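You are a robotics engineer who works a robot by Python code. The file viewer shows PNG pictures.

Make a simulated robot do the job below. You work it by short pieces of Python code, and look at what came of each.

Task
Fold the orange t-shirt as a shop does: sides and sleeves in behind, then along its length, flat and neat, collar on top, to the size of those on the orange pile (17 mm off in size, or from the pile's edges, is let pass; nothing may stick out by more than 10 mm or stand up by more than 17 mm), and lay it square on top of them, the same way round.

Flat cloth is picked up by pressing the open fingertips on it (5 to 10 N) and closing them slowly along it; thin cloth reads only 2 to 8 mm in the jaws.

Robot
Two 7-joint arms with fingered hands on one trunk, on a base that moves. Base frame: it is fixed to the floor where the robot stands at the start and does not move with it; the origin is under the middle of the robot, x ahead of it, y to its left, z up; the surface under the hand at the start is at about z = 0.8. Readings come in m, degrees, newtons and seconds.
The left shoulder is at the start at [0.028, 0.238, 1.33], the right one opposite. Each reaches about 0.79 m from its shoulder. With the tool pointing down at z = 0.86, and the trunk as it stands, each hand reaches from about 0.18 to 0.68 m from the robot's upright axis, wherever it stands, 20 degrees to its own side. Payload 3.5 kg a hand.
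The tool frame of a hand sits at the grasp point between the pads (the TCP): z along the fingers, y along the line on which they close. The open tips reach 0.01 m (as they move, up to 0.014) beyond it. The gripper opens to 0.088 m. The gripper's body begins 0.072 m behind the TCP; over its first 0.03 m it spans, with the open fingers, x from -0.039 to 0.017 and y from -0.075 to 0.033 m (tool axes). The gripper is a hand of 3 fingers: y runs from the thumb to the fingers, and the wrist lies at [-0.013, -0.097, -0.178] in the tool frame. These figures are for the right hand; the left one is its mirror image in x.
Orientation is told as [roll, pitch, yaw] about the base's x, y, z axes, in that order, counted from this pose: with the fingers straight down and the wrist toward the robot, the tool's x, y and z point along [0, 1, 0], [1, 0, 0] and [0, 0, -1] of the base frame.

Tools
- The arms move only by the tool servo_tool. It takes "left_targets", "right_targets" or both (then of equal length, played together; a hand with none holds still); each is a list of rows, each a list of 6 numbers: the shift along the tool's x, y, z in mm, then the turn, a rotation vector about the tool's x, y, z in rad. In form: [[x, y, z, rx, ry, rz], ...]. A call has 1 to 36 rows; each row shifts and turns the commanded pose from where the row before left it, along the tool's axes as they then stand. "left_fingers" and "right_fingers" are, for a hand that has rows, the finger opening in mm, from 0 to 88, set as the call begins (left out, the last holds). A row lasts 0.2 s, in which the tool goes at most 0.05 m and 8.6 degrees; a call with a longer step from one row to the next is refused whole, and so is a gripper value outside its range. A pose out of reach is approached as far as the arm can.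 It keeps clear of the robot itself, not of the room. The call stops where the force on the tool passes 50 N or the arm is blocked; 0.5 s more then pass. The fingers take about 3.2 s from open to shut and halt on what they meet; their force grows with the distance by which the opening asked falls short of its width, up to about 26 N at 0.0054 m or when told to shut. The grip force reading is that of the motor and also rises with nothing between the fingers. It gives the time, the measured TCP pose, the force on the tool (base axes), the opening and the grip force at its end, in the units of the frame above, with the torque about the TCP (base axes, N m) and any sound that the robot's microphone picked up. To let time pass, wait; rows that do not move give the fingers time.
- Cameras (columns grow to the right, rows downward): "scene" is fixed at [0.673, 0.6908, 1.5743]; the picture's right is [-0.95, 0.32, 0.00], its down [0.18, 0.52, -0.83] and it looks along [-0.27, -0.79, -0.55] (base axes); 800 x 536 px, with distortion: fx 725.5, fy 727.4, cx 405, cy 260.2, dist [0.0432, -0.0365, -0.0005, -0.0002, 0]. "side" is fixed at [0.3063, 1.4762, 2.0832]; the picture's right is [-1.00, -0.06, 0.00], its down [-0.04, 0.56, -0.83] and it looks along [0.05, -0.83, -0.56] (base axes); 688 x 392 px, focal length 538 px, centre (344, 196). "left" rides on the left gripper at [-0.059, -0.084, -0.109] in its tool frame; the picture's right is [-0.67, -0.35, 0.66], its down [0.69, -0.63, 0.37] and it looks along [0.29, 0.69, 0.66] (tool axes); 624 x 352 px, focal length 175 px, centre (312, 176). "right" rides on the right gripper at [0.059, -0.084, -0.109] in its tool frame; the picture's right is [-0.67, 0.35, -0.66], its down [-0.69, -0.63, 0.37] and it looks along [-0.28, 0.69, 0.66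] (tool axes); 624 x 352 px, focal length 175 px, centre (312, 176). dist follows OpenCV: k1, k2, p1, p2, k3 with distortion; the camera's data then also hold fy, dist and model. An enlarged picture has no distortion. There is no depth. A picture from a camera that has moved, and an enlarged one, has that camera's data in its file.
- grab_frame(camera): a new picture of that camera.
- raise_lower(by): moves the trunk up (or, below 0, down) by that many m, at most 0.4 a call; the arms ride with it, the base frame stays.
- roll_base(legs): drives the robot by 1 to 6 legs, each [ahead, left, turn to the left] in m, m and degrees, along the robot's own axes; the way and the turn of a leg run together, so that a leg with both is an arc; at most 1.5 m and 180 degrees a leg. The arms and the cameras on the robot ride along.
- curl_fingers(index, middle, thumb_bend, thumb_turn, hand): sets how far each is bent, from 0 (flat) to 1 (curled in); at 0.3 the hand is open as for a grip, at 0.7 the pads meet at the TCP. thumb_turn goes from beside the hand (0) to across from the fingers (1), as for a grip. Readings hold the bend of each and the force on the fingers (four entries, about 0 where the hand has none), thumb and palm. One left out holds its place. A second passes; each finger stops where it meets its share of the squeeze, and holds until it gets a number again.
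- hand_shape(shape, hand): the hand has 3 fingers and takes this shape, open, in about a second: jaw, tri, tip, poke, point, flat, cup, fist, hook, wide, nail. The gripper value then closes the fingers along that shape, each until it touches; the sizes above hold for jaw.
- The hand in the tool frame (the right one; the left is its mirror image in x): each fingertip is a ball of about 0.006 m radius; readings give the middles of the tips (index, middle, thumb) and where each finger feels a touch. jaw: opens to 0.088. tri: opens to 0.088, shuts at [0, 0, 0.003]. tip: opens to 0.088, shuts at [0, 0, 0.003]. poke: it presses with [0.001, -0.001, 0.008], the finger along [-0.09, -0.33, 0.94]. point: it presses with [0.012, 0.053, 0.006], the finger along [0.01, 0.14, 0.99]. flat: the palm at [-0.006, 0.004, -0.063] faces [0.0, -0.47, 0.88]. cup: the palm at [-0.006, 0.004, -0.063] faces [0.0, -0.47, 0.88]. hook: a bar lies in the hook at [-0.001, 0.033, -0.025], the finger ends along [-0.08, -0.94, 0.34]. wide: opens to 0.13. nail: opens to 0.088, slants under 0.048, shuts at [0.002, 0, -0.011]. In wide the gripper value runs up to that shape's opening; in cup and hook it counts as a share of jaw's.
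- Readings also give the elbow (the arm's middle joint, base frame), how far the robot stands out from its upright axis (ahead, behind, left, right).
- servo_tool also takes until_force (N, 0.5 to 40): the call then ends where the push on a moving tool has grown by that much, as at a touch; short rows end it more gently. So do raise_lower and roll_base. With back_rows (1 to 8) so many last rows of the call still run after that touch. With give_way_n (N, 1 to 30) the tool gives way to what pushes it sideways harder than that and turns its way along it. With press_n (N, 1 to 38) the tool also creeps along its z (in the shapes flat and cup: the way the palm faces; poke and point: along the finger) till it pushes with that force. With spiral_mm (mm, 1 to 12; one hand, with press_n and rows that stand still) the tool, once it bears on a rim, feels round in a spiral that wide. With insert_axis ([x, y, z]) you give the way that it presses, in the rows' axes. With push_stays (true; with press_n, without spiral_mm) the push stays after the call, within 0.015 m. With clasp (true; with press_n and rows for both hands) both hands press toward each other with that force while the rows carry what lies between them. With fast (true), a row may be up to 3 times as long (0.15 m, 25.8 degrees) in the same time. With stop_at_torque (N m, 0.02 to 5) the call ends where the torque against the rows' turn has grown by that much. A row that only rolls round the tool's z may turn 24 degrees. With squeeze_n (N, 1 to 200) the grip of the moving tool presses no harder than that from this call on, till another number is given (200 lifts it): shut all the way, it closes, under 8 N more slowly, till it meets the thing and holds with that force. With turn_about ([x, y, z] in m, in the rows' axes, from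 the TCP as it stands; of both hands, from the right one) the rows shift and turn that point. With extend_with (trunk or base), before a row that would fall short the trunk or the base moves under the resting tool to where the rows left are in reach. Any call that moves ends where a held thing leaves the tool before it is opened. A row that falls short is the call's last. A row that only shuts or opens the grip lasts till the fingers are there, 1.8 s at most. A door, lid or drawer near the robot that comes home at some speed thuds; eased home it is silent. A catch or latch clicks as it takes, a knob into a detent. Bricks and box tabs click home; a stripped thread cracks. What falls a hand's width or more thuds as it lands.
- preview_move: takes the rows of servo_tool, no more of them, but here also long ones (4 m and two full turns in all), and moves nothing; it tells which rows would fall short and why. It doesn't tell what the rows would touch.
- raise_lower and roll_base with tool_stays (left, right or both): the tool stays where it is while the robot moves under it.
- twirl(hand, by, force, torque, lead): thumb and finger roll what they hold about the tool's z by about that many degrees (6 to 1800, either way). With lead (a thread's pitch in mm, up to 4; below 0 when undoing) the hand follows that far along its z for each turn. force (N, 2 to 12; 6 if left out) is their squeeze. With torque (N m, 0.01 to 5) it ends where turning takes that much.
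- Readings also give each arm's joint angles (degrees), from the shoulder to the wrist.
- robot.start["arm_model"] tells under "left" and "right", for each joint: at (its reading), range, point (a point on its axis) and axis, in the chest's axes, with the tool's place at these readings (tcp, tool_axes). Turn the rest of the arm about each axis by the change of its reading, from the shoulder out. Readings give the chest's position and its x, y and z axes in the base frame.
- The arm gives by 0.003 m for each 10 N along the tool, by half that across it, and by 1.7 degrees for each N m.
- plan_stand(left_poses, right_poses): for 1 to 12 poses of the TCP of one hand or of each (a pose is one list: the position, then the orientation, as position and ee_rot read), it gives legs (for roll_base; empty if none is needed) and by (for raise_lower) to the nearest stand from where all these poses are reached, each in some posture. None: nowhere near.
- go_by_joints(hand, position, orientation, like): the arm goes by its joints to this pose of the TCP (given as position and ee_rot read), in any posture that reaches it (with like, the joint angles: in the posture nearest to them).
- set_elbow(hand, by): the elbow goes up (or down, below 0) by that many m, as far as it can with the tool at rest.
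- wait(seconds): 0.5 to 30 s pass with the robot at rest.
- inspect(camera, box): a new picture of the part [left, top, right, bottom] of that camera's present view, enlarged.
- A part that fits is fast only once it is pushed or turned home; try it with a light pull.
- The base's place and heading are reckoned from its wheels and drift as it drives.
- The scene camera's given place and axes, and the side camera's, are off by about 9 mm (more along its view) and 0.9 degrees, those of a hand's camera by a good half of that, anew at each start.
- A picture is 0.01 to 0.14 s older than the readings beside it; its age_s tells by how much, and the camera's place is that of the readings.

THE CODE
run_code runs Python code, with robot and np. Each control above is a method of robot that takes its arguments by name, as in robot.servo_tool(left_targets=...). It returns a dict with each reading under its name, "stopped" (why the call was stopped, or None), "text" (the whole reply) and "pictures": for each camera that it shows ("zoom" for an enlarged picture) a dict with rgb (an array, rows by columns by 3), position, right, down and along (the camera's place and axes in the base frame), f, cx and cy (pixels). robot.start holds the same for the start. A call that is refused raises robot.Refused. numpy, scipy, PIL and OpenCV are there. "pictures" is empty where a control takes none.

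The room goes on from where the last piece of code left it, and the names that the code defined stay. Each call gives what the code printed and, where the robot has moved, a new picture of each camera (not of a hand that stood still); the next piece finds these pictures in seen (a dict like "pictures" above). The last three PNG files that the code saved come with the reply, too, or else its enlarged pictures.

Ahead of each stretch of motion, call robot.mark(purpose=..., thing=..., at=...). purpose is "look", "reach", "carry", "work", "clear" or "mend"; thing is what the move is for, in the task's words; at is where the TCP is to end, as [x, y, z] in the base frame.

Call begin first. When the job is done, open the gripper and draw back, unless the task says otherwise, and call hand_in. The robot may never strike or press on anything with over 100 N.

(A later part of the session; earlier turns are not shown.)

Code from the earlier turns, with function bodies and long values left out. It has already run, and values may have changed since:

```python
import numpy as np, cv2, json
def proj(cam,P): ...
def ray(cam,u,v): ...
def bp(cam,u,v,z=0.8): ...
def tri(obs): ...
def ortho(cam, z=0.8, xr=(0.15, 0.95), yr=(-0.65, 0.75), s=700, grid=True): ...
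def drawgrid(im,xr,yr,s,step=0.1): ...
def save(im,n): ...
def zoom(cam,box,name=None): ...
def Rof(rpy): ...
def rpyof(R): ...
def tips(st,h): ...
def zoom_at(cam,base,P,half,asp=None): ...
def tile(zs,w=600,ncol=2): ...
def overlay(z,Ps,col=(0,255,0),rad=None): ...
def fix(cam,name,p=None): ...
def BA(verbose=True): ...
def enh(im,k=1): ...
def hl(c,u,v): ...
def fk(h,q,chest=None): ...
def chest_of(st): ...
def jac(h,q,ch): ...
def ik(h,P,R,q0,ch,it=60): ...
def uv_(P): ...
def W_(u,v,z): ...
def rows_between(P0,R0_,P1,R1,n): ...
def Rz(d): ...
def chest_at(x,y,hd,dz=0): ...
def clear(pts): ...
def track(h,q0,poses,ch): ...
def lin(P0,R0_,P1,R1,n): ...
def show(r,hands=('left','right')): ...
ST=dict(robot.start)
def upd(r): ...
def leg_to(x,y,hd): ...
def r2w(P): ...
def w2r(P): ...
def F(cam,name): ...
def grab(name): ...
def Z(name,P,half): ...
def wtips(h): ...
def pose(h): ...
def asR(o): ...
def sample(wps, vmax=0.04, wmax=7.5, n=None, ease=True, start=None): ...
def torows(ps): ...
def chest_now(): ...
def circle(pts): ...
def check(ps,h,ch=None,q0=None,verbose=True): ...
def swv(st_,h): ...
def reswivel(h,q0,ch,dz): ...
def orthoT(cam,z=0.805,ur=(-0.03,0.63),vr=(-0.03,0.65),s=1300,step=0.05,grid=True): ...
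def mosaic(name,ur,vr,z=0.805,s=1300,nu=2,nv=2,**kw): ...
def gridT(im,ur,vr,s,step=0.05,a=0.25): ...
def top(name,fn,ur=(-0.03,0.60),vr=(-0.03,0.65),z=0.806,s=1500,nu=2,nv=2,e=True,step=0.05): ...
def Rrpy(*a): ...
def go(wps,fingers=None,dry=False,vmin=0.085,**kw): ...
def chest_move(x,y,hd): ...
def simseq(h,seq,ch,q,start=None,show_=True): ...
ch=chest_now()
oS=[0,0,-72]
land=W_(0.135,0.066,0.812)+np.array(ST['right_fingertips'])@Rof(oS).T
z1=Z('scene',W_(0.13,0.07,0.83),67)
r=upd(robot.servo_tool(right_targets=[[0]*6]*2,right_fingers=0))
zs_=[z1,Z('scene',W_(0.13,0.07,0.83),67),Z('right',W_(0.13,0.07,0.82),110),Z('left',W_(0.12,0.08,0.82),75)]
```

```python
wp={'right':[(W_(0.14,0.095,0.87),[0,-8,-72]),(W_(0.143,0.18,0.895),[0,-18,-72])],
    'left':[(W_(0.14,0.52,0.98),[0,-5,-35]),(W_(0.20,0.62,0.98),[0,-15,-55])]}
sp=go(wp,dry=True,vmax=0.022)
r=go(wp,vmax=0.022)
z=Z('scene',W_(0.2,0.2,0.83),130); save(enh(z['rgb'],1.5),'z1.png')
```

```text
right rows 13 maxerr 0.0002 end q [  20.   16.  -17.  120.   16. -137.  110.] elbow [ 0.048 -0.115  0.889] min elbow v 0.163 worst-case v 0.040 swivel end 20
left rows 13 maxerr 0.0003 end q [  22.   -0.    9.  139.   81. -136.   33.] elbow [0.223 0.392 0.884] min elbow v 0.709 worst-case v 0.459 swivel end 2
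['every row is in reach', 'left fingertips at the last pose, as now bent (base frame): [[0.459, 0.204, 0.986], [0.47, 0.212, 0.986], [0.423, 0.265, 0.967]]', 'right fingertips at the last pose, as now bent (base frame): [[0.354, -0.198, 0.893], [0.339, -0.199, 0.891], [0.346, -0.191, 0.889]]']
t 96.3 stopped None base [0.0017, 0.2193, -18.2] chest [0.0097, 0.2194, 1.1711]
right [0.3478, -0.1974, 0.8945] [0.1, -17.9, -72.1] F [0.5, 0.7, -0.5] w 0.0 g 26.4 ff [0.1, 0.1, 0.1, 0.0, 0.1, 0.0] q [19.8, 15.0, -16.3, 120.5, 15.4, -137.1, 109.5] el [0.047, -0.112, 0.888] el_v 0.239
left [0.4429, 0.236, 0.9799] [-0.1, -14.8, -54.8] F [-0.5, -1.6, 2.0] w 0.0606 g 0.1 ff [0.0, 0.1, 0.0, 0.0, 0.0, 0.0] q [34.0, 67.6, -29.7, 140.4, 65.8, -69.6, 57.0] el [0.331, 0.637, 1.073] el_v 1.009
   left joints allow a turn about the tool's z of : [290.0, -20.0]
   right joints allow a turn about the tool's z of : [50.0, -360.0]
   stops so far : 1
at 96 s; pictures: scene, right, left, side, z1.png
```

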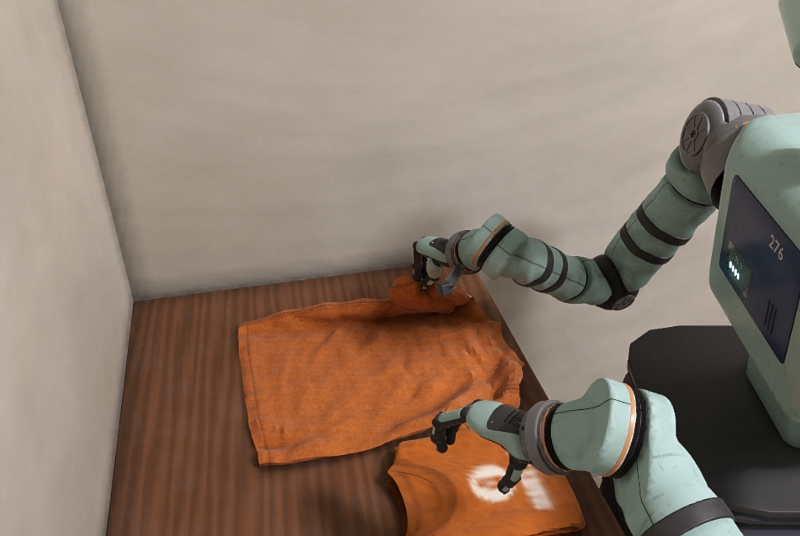

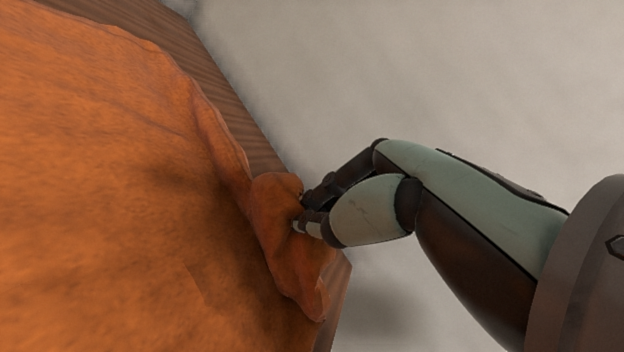

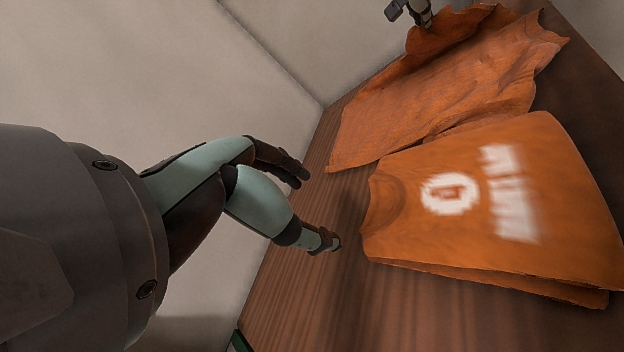

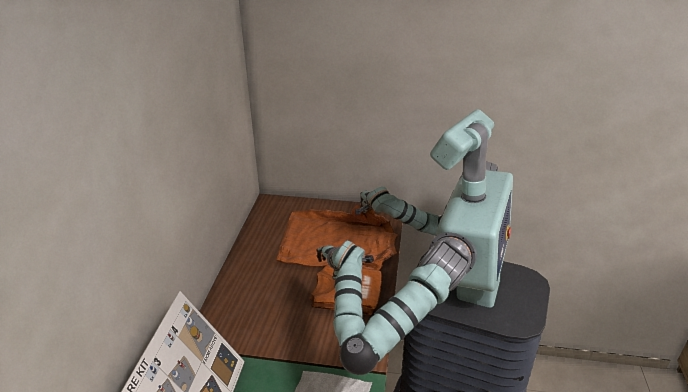

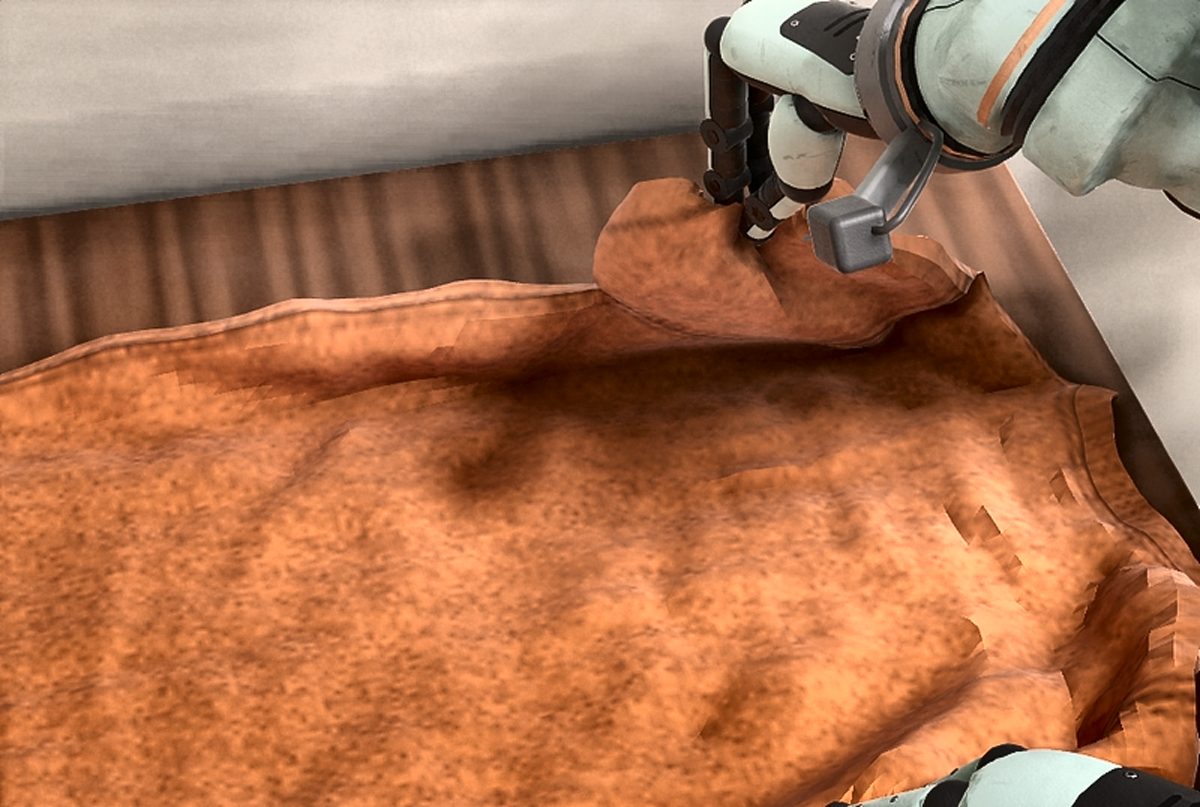

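```python
print(ST['clock'],uv_(pose('right')[0]),pose('right')[0][2])
wp={'right':[(W_(0.145,0.235,0.875),[0,-22,-72]),(W_(0.147,0.27,0.845),[0,-24,-72])]}
sp=go(wp,dry=True,vmax=0.018)
r=go(wp,vmax=0.018)
top('scene','o1.png',ur=(-0.03,0.47),vr=(0.05,0.5),s=2000,z=0.81)
z=Z('side',W_(0.2,0.22,0.82),70); save(enh(z['rgb'],1.8),'z1.png')
```

```text
96.3 [0.143 0.18 ] 0.8945
right rows 8 maxerr 0.0001 end q [  18.    8.  -33.  110.    0. -136.  123.] elbow [ 0.048 -0.068  0.878] min elbow v 0.242 worst-case v 0.081 swivel end 15
['every row is in reach', 'right fingertips at the last pose, as now bent (base frame): [[0.366, -0.109, 0.843], [0.35, -0.109, 0.841], [0.358, -0.102, 0.839]]']
t 98.4 stopped None base [0.0017, 0.2193, -18.2] chest [0.0097, 0.2197, 1.1709]
right [0.36, -0.1076, 0.8453] [0.0, -23.9, -72.2] F [0.3, -0.7, 0.1] w 0.0 g 25.9 ff [0.1, 0.1, 0.1, 0.0, 0.1, 0.0] q [18.7, 8.3, -33.8, 110.3, 1.7, -138.1, 124.2] el [0.048, -0.069, 0.878] el_v 0.282
   right joints allow a turn about the tool's z of : [20.0, -360.0]
   stops so far : 1
at 98 s; pictures: scene, right, side, o1.png, z1.png
```

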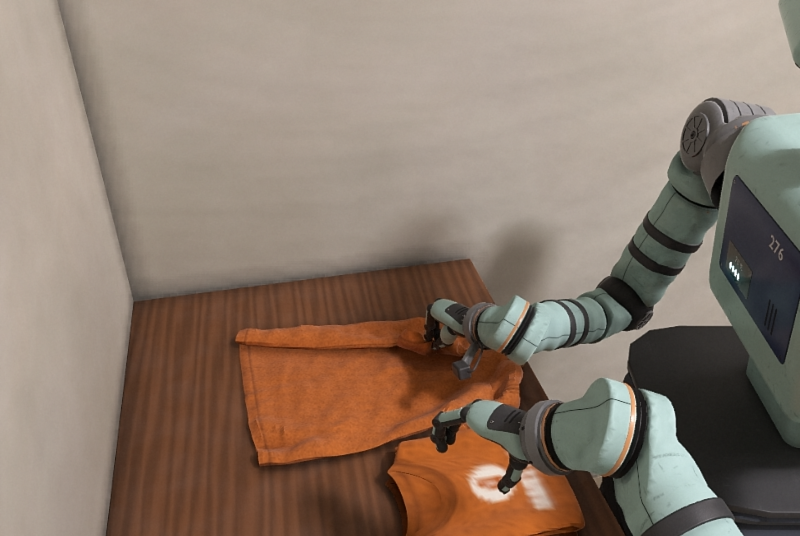

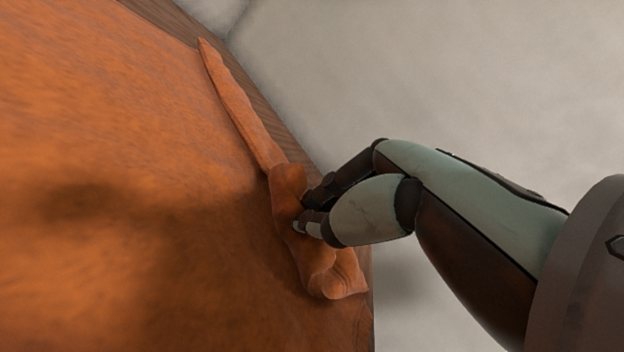

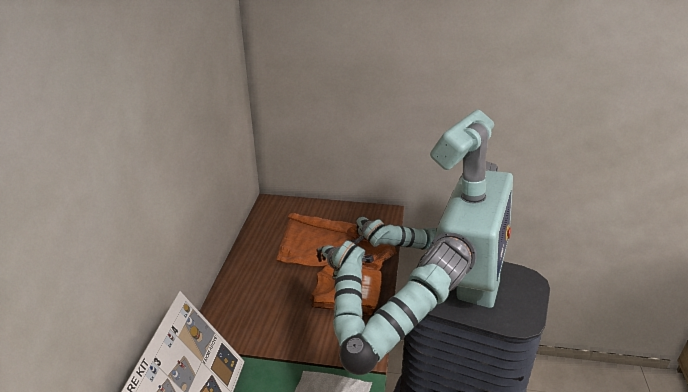

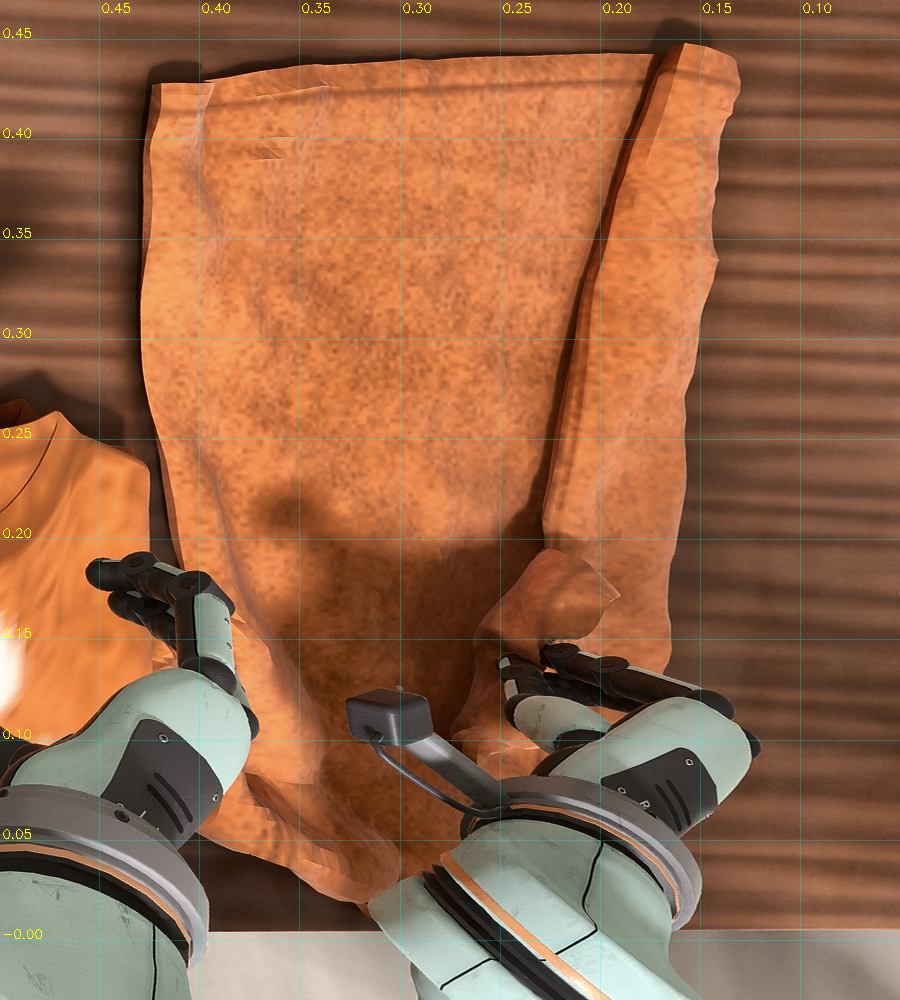

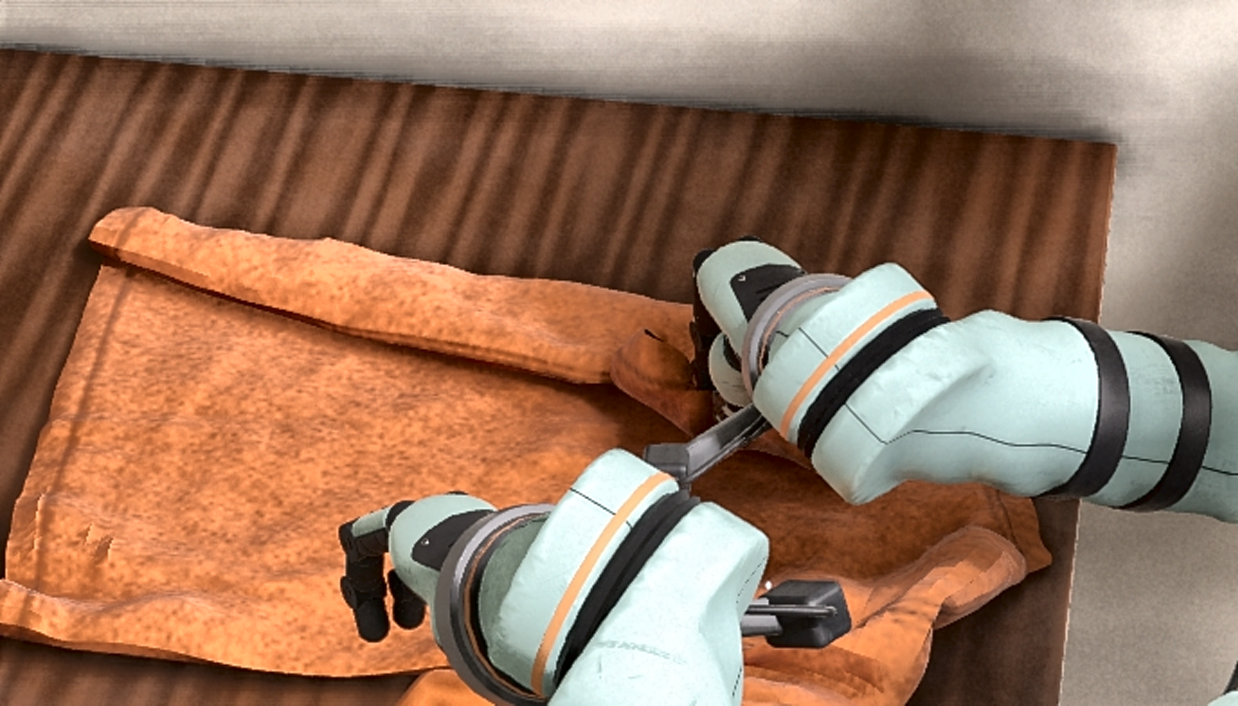

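```python
r=go({'right':[(W_(0.148,0.272,0.838),[0,-18,-72])]},n=2,ease=False)
r=upd(robot.servo_tool(right_targets=[[0]*6],right_fingers=56)); show(r,['right'])
P=pose('right')[0]
zs_=[Z('scene',P,80),Z('right',P,150),Z('left',P,80),Z('side',P,57)]
save(tile([dict(z,rgb=enh(z['rgb'])) for z in zs_]),'z1.png'); print(uv_(wtips('right')),wtips('right')[:,2])
```

```text
t 99.2 stopped None base [0.0017, 0.2193, -18.2] chest [0.0098, 0.2199, 1.1709]
right [0.3609, -0.1054, 0.8381] [-0.1, -18.4, -71.8] F [0.8, 0.1, -0.3] w 0.0 g 26.7 ff [0.0, 0.0, 0.0, 0.1, 0.0, 0.0] q [18.3, 7.0, -30.5, 110.9, 5.5, -137.1, 121.8] el [0.049, -0.064, 0.877] el_v 0.287
   right joints allow a turn about the tool's z of : [20.0, -360.0]
   stops so far : 1
t 100.2 stopped None base [0.0017, 0.2193, -18.2] chest [0.0097, 0.2198, 1.1709]
right [0.3609, -0.1056, 0.8378] [0.0, -18.1, -71.8] F [0.8, 0.1, -0.4] w 0.0533 g 0.1 ff [0.0, 0.0, 0.0, 0.0, 0.1, 0.0] q [18.3, 7.0, -30.3, 110.9, 5.7, -137.0, 121.7] el [0.049, -0.064, 0.877] el_v 0.287
   left_mean force : [-0.04, -2.15, 2.41]
   right_mean force : [0.74, 0.03, -0.49]
   right joints allow a turn about the tool's z of : [20.0, -360.0]
   stops so far : 1
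[[0.165 0.244]
 [0.151 0.238]
 [0.135 0.303]] [0.846 0.845 0.825]
at 100 s; pictures: scene, right, side, z1.png
```

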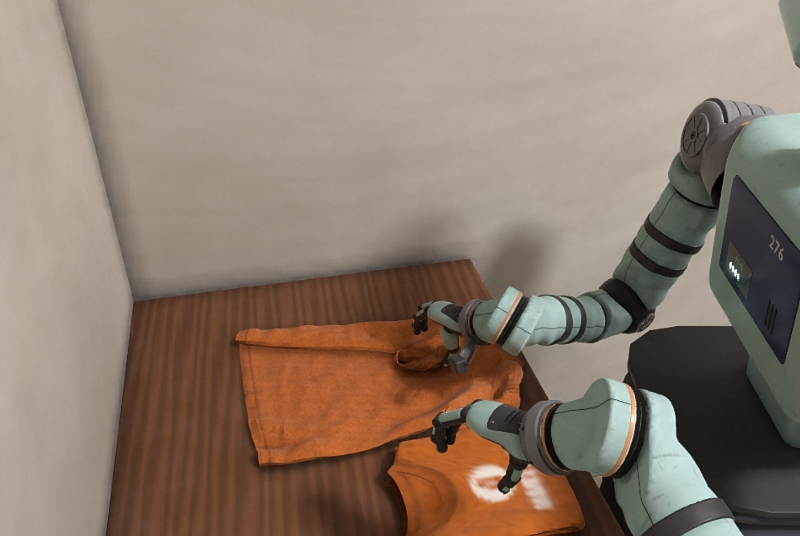

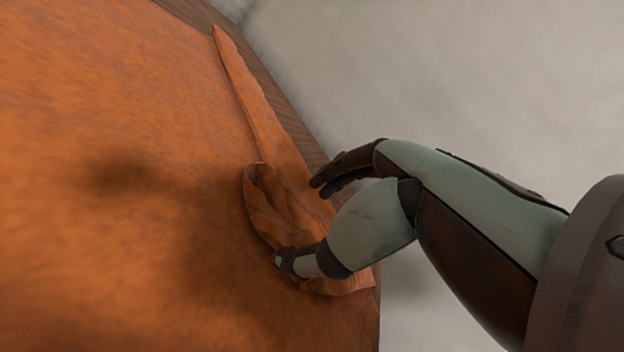

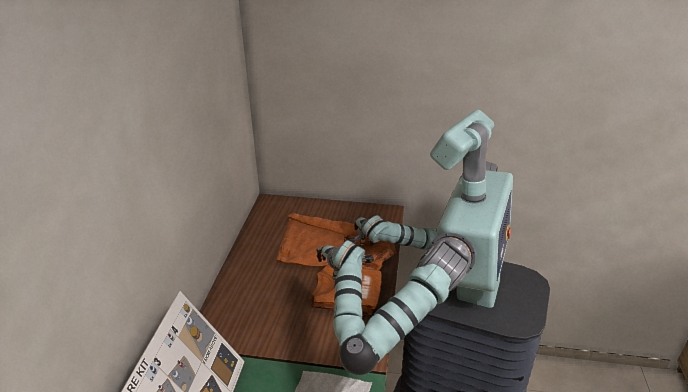

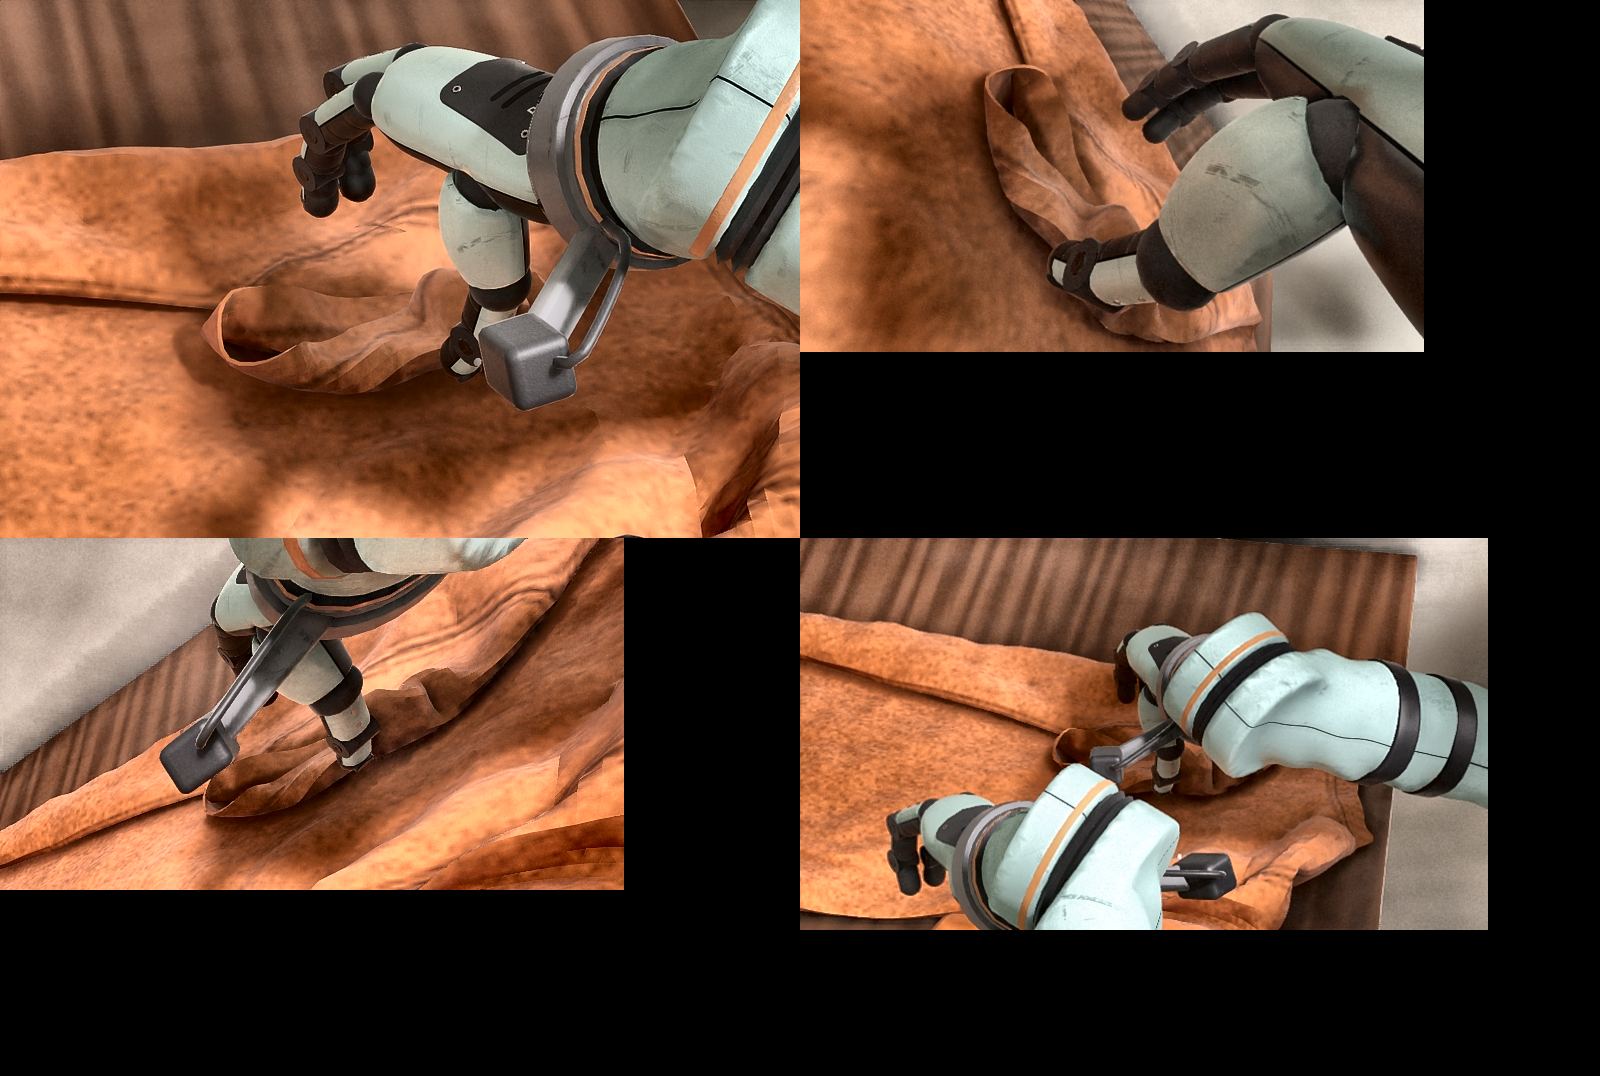

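```python
wp={'right':[(W_(0.146,0.295,0.831),[0,-6,-66]),(W_(0.143,0.335,0.829),[0,-2,-58]),(W_(0.15,0.335,0.90),[0,-8,-45])]}
sp=go(wp,dry=True,vmax=0.016)
r=go(wp,vmax=0.016,fingers={'right':50})
top('scene','o1.png',ur=(-0.03,0.47),vr=(0.05,0.5),s=2000,z=0.815)
top('right','o2.png',ur=(-0.03,0.47),vr=(0.05,0.5),s=2000,z=0.815)
```

```text
right rows 11 maxerr 0.0002 end q [  22.    5.  -28.  125.   26. -141.  100.] elbow [ 0.069 -0.058  0.883] min elbow v 0.289 worst-case v 0.127 swivel end 12
['every row is in reach', 'right fingertips at the last pose, as now bent (base frame): [[0.396, -0.064, 0.902], [0.385, -0.074, 0.902], [0.344, -0.019, 0.893]]']
t 103.0 stopped None base [0.0017, 0.2193, -18.2] chest [0.0097, 0.22, 1.171]
right [0.3683, -0.0427, 0.8999] [0.1, -7.9, -44.9] F [0.3, -0.5, -0.8] w 0.0489 g 0.1 ff [0.1, 0.0, 0.1, 0.0, 0.0, 0.0] q [21.6, 4.9, -28.3, 126.0, 25.7, -141.2, 100.3] el [0.068, -0.058, 0.882] el_v 0.294
   right joints allow a turn about the tool's z of : [20.0, -350.0]
   stops so far : 1
at 103 s; pictures: scene, right, side, o1.png, o2.png
```

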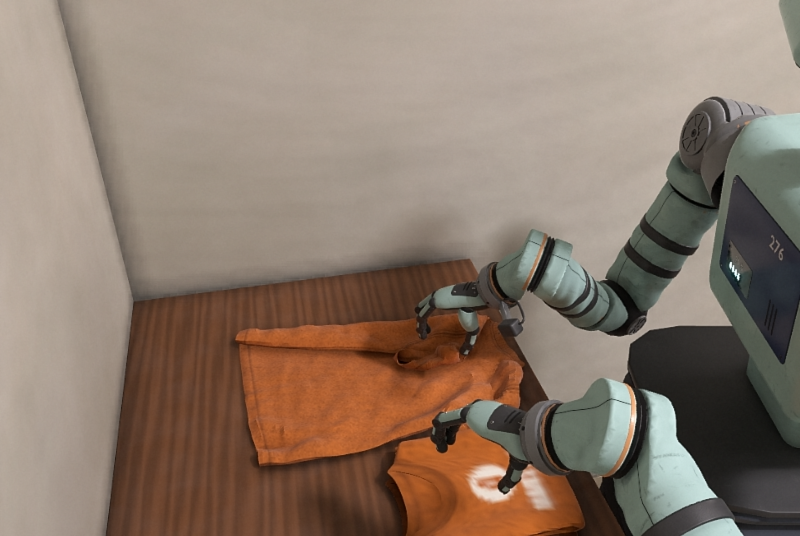

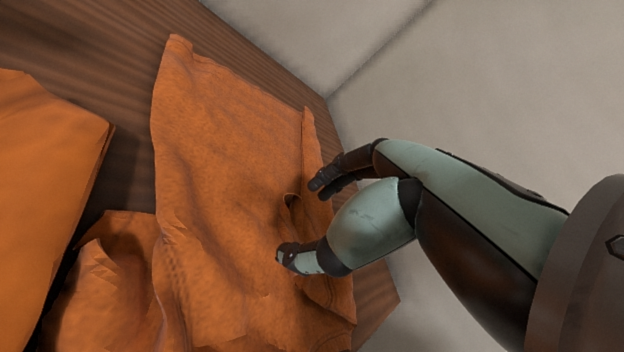

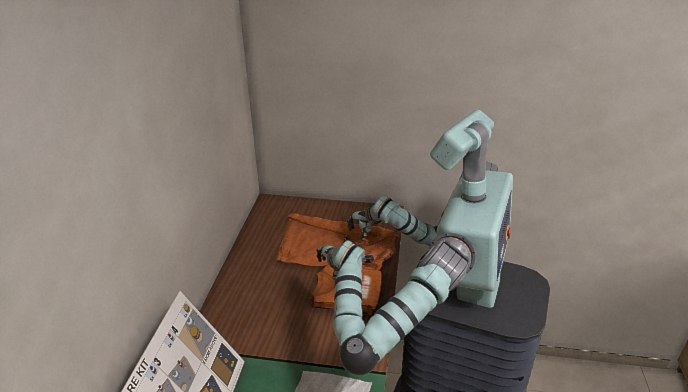

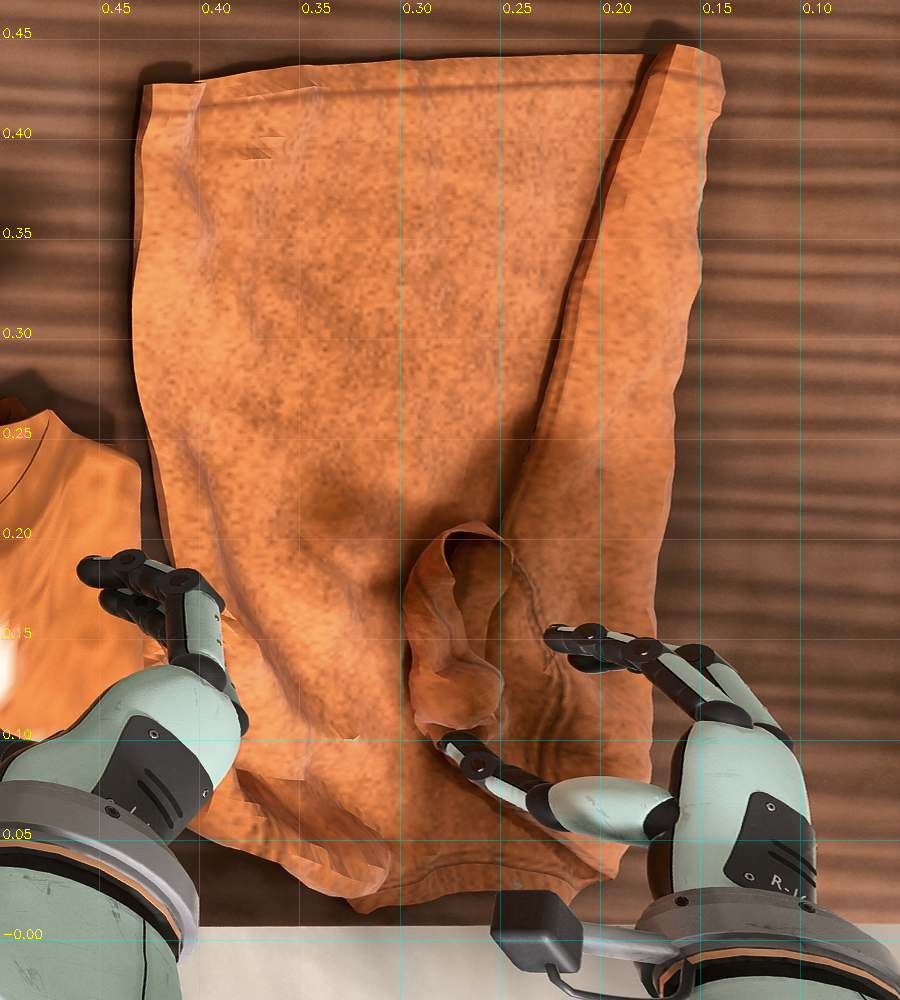

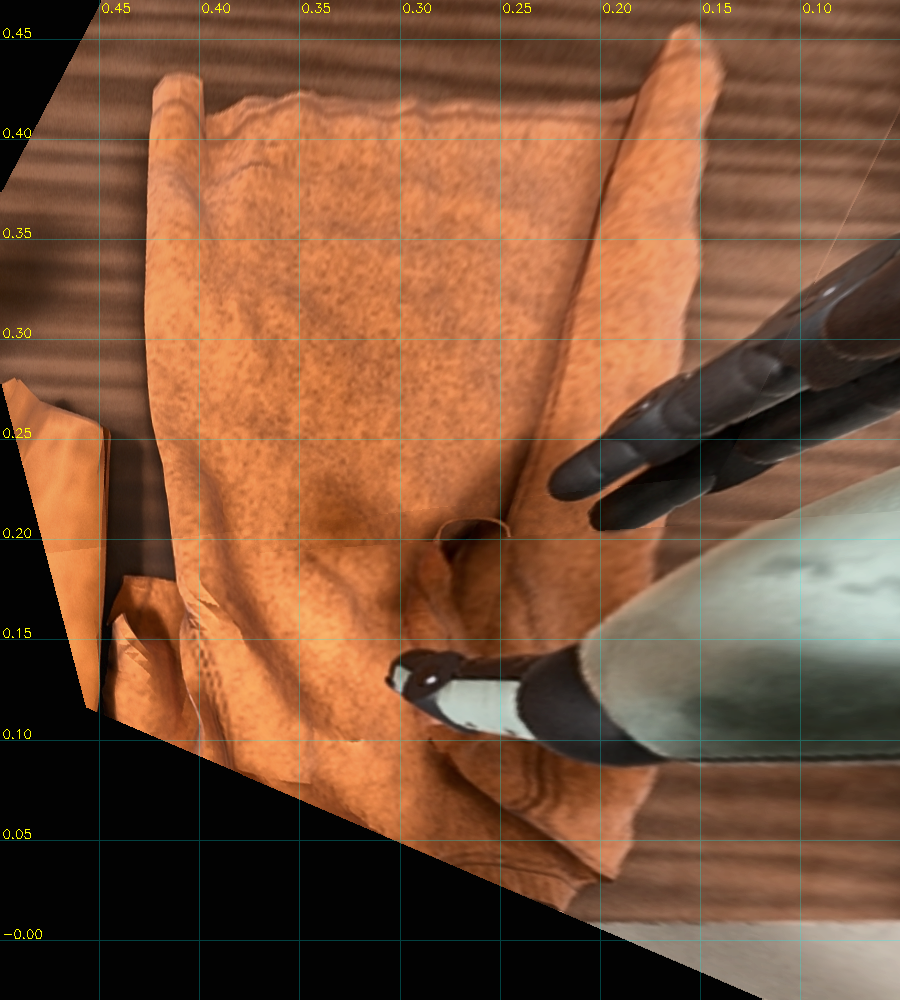

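```python
P=W_(0.14,0.26,0.825)
a1=Z('scene',P,70); a2=Z('left',P,60); a3=Z('side',P,57); a4=Z('right',P,110)
save(enh(a1['rgb'],1.6),'z1.png'); save(tile([dict(z,rgb=enh(z['rgb'],1.8)) for z in (a2,a4)],ncol=1),'z2.png'); save(enh(a3['rgb'],1.8),'z3.png')
```

```text
at 103 s; pictures: z1.png, z2.png, z3.png
```

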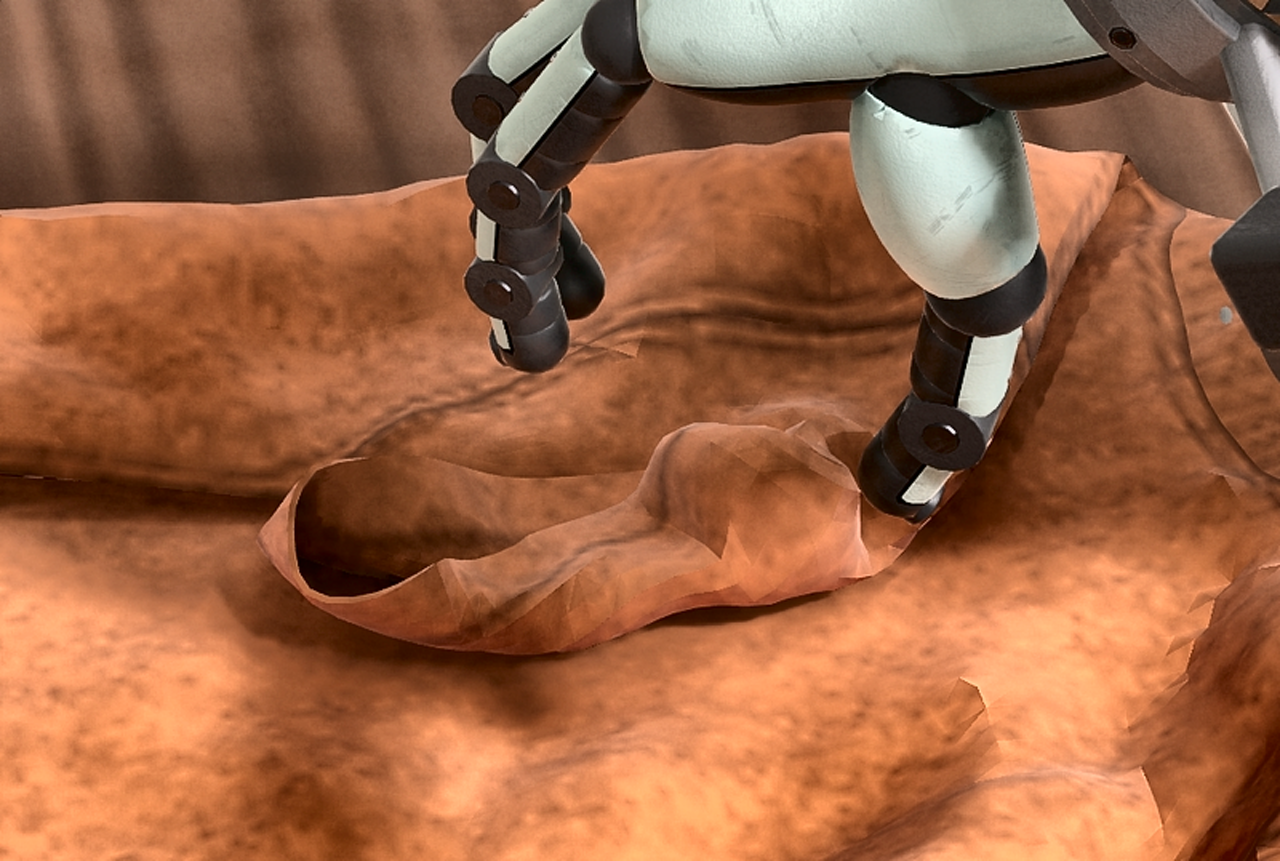

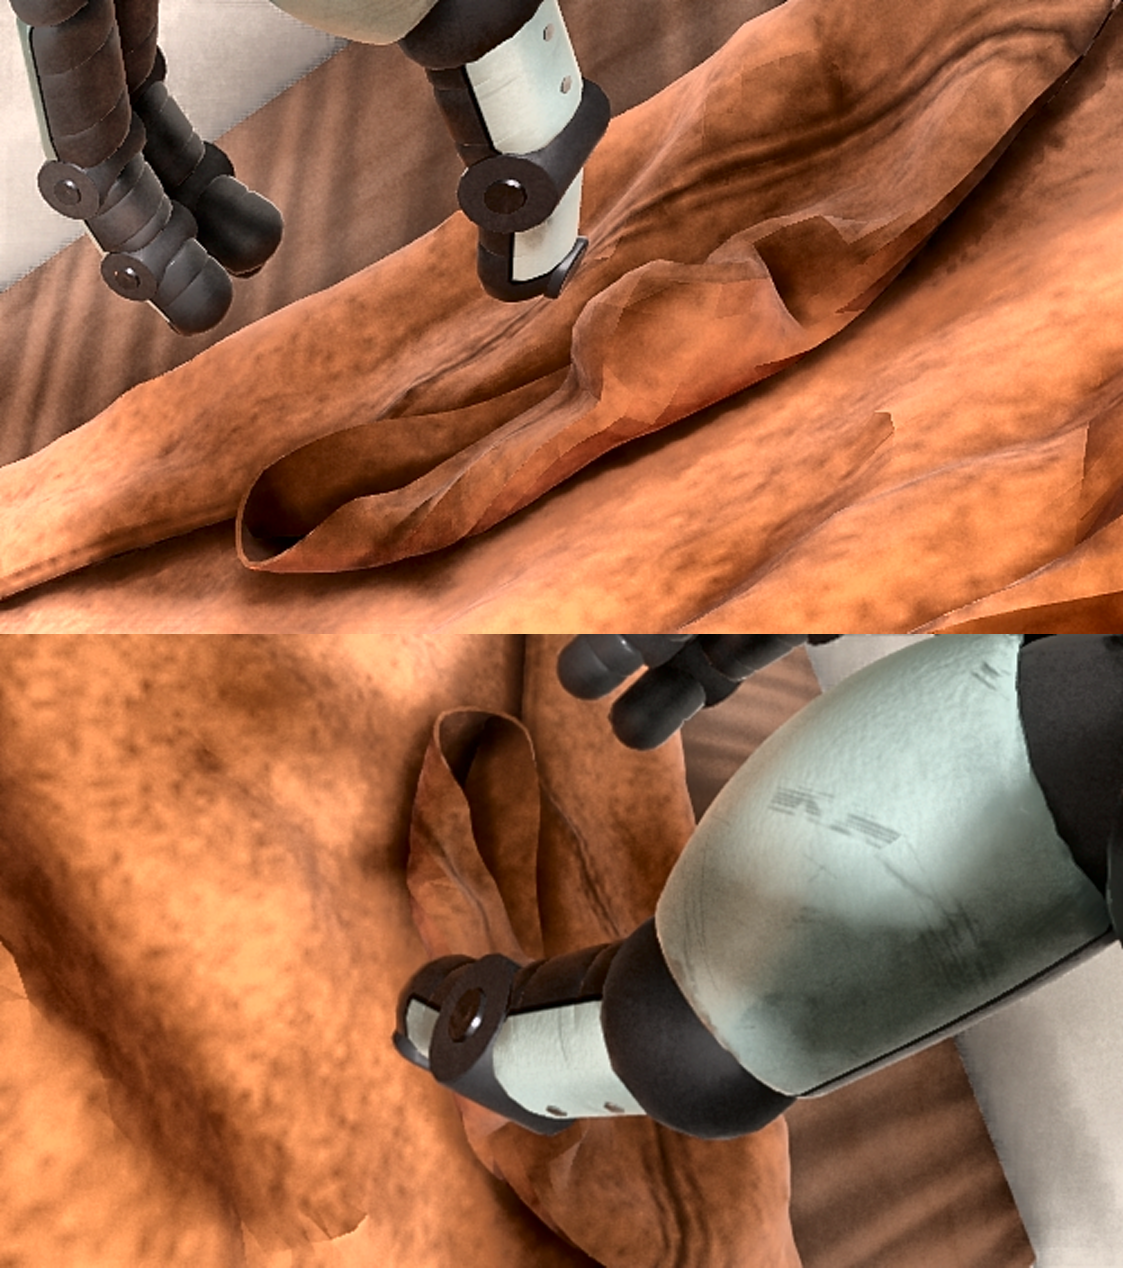

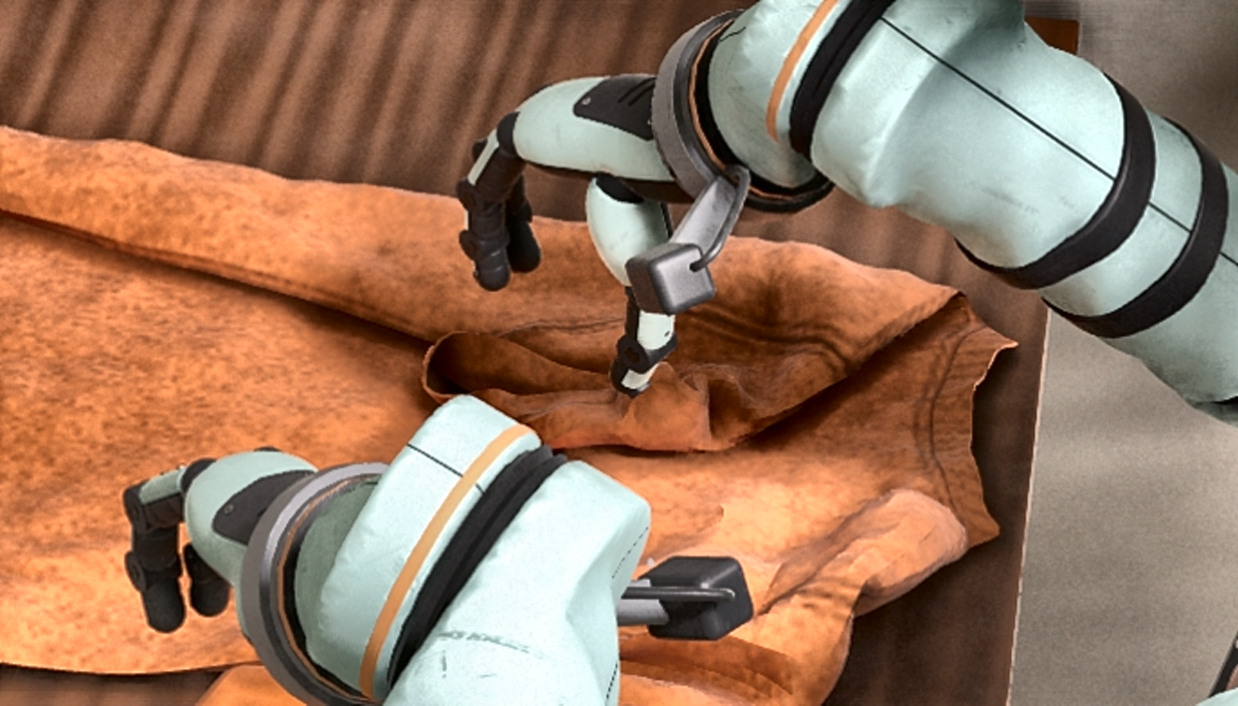

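```python
def T3(name,*obs):
    p,e=tri([(c,u/k,v/k) for c,u,v,k in obs]); print(name,uv_(p),'z %.4f'%p[2],e); return p
T3('lip',(a1,443,560,1.6),(a2,357,500,1.8),(a4,468,169,1.8))
T3('bump top',(a1,693,423,1.6),(a2,655,261,1.8))
T3('bump2',(a1,862,492,1.6),(a2,770,277,1.8),(a3,708,400,1.8))
T3('kink',(a1,640,493,1.6),(a2,573,372,1.8))
T3('foot',(a1,868,576,1.6),(a2,803,350,1.8),(a3,715,450,1.8))
T3('far loop',(a1,262,542,1.6),(a4,465,74,1.8))
T3('sh corner',(a1,1125,155,1.6),(a3,958,293,1.8))
T3('back mark',(a1,962,680,1.6),(a2,885,412,1.8))
T3('armhole mark',(a1,637,357,1.6),(a2,607,259,1.8))
for n,(u,v) in {'neckR':(1017,344),'neckL':(997,533)}.items(): print(n,uv_(bp(a3,u/1.8,v/1.8,0.808)))
```

```text
lip [0.181 0.279] z 0.8208 [0. 0. 0.]
bump top [0.127 0.247] z 0.8170 [0.003 0.003]
bump2 [0.108 0.281] z 0.8251 [0.001 0.    0.001]
kink [0.142 0.263] z 0.8145 [0.001 0.001]
foot [0.106 0.283] z 0.8067 [0.001 0.001 0.001]
far loop [0.21  0.269] z 0.8189 [0.002 0.002]
sh corner [0.029 0.191] z 0.8131 [0. 0.]
back mark [0.099 0.312] z 0.8062 [0.001 0.001]
armhole mark [0.134 0.23 ] z 0.8163 [0. 0.]
neckR [0.007 0.211]
neckL [0.006 0.314]
at 103 s; pictures: none, as the robot has not moved
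```

```python
oP=[10,-12,-5]; oW=[0,-15,-92]
wp={'right':[(W_(0.10,0.23,0.885),[5,-12,-15]),(W_(0.078,0.218,0.84),oP)],
    'left':[(W_(0.16,0.46,0.95),[0,-15,-75]),(W_(0.13,0.30,0.88),oW)]}
sp=go(wp,dry=True,vmax=0.035)
q=check(sp['left'],'left')[-1][0]
simseq('left',[(W_(0.128,0.236,0.85),oW),(W_(0.128,0.236,0.819),oW),(W_(0.14,0.345,0.819),oW),(W_(0.125,0.395,0.87),[0,0,-92]),(W_(0.125,0.395,0.82),[0,0,-92]),(W_(0.125,0.31,0.85),[0,0,-92])],chest_now(),q)
q=check(sp['right'],'right')[-1][0]
simseq('right',[(W_(0.078,0.218,0.815),oP),(W_(0.12,0.25,0.9),[0,0,30]),(W_(0.15,0.40,0.87),[0,0,70]),(W_(0.15,0.40,0.81),[0,0,70]),(W_(0.15,0.3,0.89),[0,-10,70]),(W_(0.16,0.2,0.84),[0,-10,70])],chest_now(),q)
```

```text
right rows 12 maxerr 0.0002 end q [ -6.  58. -13. 129.  48. -49.  45.] elbow [-0.126 -0.255  1.004] min elbow v 0.082 worst-case v 0.031 swivel end 71
left rows 12 maxerr 0.0000 end q [ 60.  13. -61.  91.  63. -55.  20.] elbow [0.371 0.349 0.999] min elbow v 0.726 worst-case v 0.397 swivel end -56
['every row is in reach', 'left fingertips at the last pose, as now bent (base frame): [[0.339, -0.112, 0.886], [0.353, -0.112, 0.886], [0.346, -0.041, 0.867]]', 'right fingertips at the last pose, as now bent (base frame): [[0.317, -0.151, 0.845], [0.317, -0.165, 0.843], [0.257, -0.151, 0.832]]']
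left rows 12 maxerr 0.0000 end q [ 60.  13. -61.  91.  63. -55.  20.] elbow [0.371 0.349 0.999] min elbow v 0.726 worst-case v 0.397 swivel end -56
   l [0.128 0.236] 0.85 [  0. -15. -92.] q [ 63.   1. -62.  71.  62. -47.  12.] err 0.0000 lim 24 el(u,v,z) [0.097 0.661] 1.00 minv 0.661 sw -55
   l [0.128 0.236] 0.819 [  0. -15. -92.] q [ 61.  -0. -64.  66.  62. -42.   7.] err 0.0000 lim 23 el(u,v,z) [0.087 0.658] 0.99 minv 0.658 sw -54
   l [0.14  0.345] 0.819 [  0. -15. -92.] q [ 52.  19. -63.  91.  62. -46.  11.] err 0.0000 lim 28 el(u,v,z) [0.106 0.77 ] 0.98 minv 0.687 sw -58
   l [0.125 0.395] 0.87 [  0.   0. -92.] q [ 62.  25. -64. 104.  74. -72.  31.] err 0.0000 lim 40 el(u,v,z) [0.142 0.779] 1.02 minv 0.775 sw -66
   l [0.125 0.395] 0.82 [  0.   0. -92.] q [ 57.  23. -66.  99.  68. -66.  25.] err 0.0000 lim 42 el(u,v,z) [0.125 0.78 ] 1.00 minv 0.779 sw -63
   l [0.125 0.31 ] 0.85 [  0.   0. -92.] q [ 66.  10. -65.  83.  71. -68.  26.] err 0.0000 lim 33 el(u,v,z) [0.124 0.695] 1.02 minv 0.695 sw -62
right rows 12 maxerr 0.0002 end q [ -6.  58. -13. 129.  48. -49.  45.] elbow [-0.126 -0.255  1.004] min elbow v 0.082 worst-case v 0.031 swivel end 71
   r [0.078 0.218] 0.815 [ 10. -12.  -5.] q [ -6.  56. -15. 125.  46. -46.  42.] err 0.0000 lim 17 el(u,v,z) [-0.326  0.091] 0.99 minv 0.086 sw 70
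   r [0.12 0.25] 0.9 [ 0.  0. 30.] q [ 31.  72. -33. 123.  87. -63.  19.] err 0.0000 lim 18 el(u,v,z) [-0.198  0.036] 1.08 minv 0.036 sw 81
   r [0.15 0.4 ] 0.87 [ 0.  0. 70.] q [ 49.  46. -49. 108. 101. -76.  -9.] err 0.0000 lim 23 el(u,v,z) [-0.075  0.111] 1.03 minv 0.043 sw 68
   r [0.15 0.4 ] 0.81 [ 0.  0. 70.] q [ 43.  42. -50. 102.  96. -72. -17.] err 0.0000 lim 39 el(u,v,z) [-0.089  0.126] 1.00 minv 0.118 sw 65
   r [0.15 0.3 ] 0.89 [  0. -10.  70.] q [ 39.  57. -36. 102. 123. -75. -35.] err 0.0000 lim 40 el(u,v,z) [-0.137  0.068] 1.04 minv 0.068 sw 71
   r [0.16 0.2 ] 0.84 [  0. -10.  70.] q [ 36.  57. -33.  81. 134. -85. -54.] err 0.0000 lim 30 el(u,v,z) [-0.146  0.069] 1.03 minv 0.067 sw 73
at 103 s; pictures: scene, side
```

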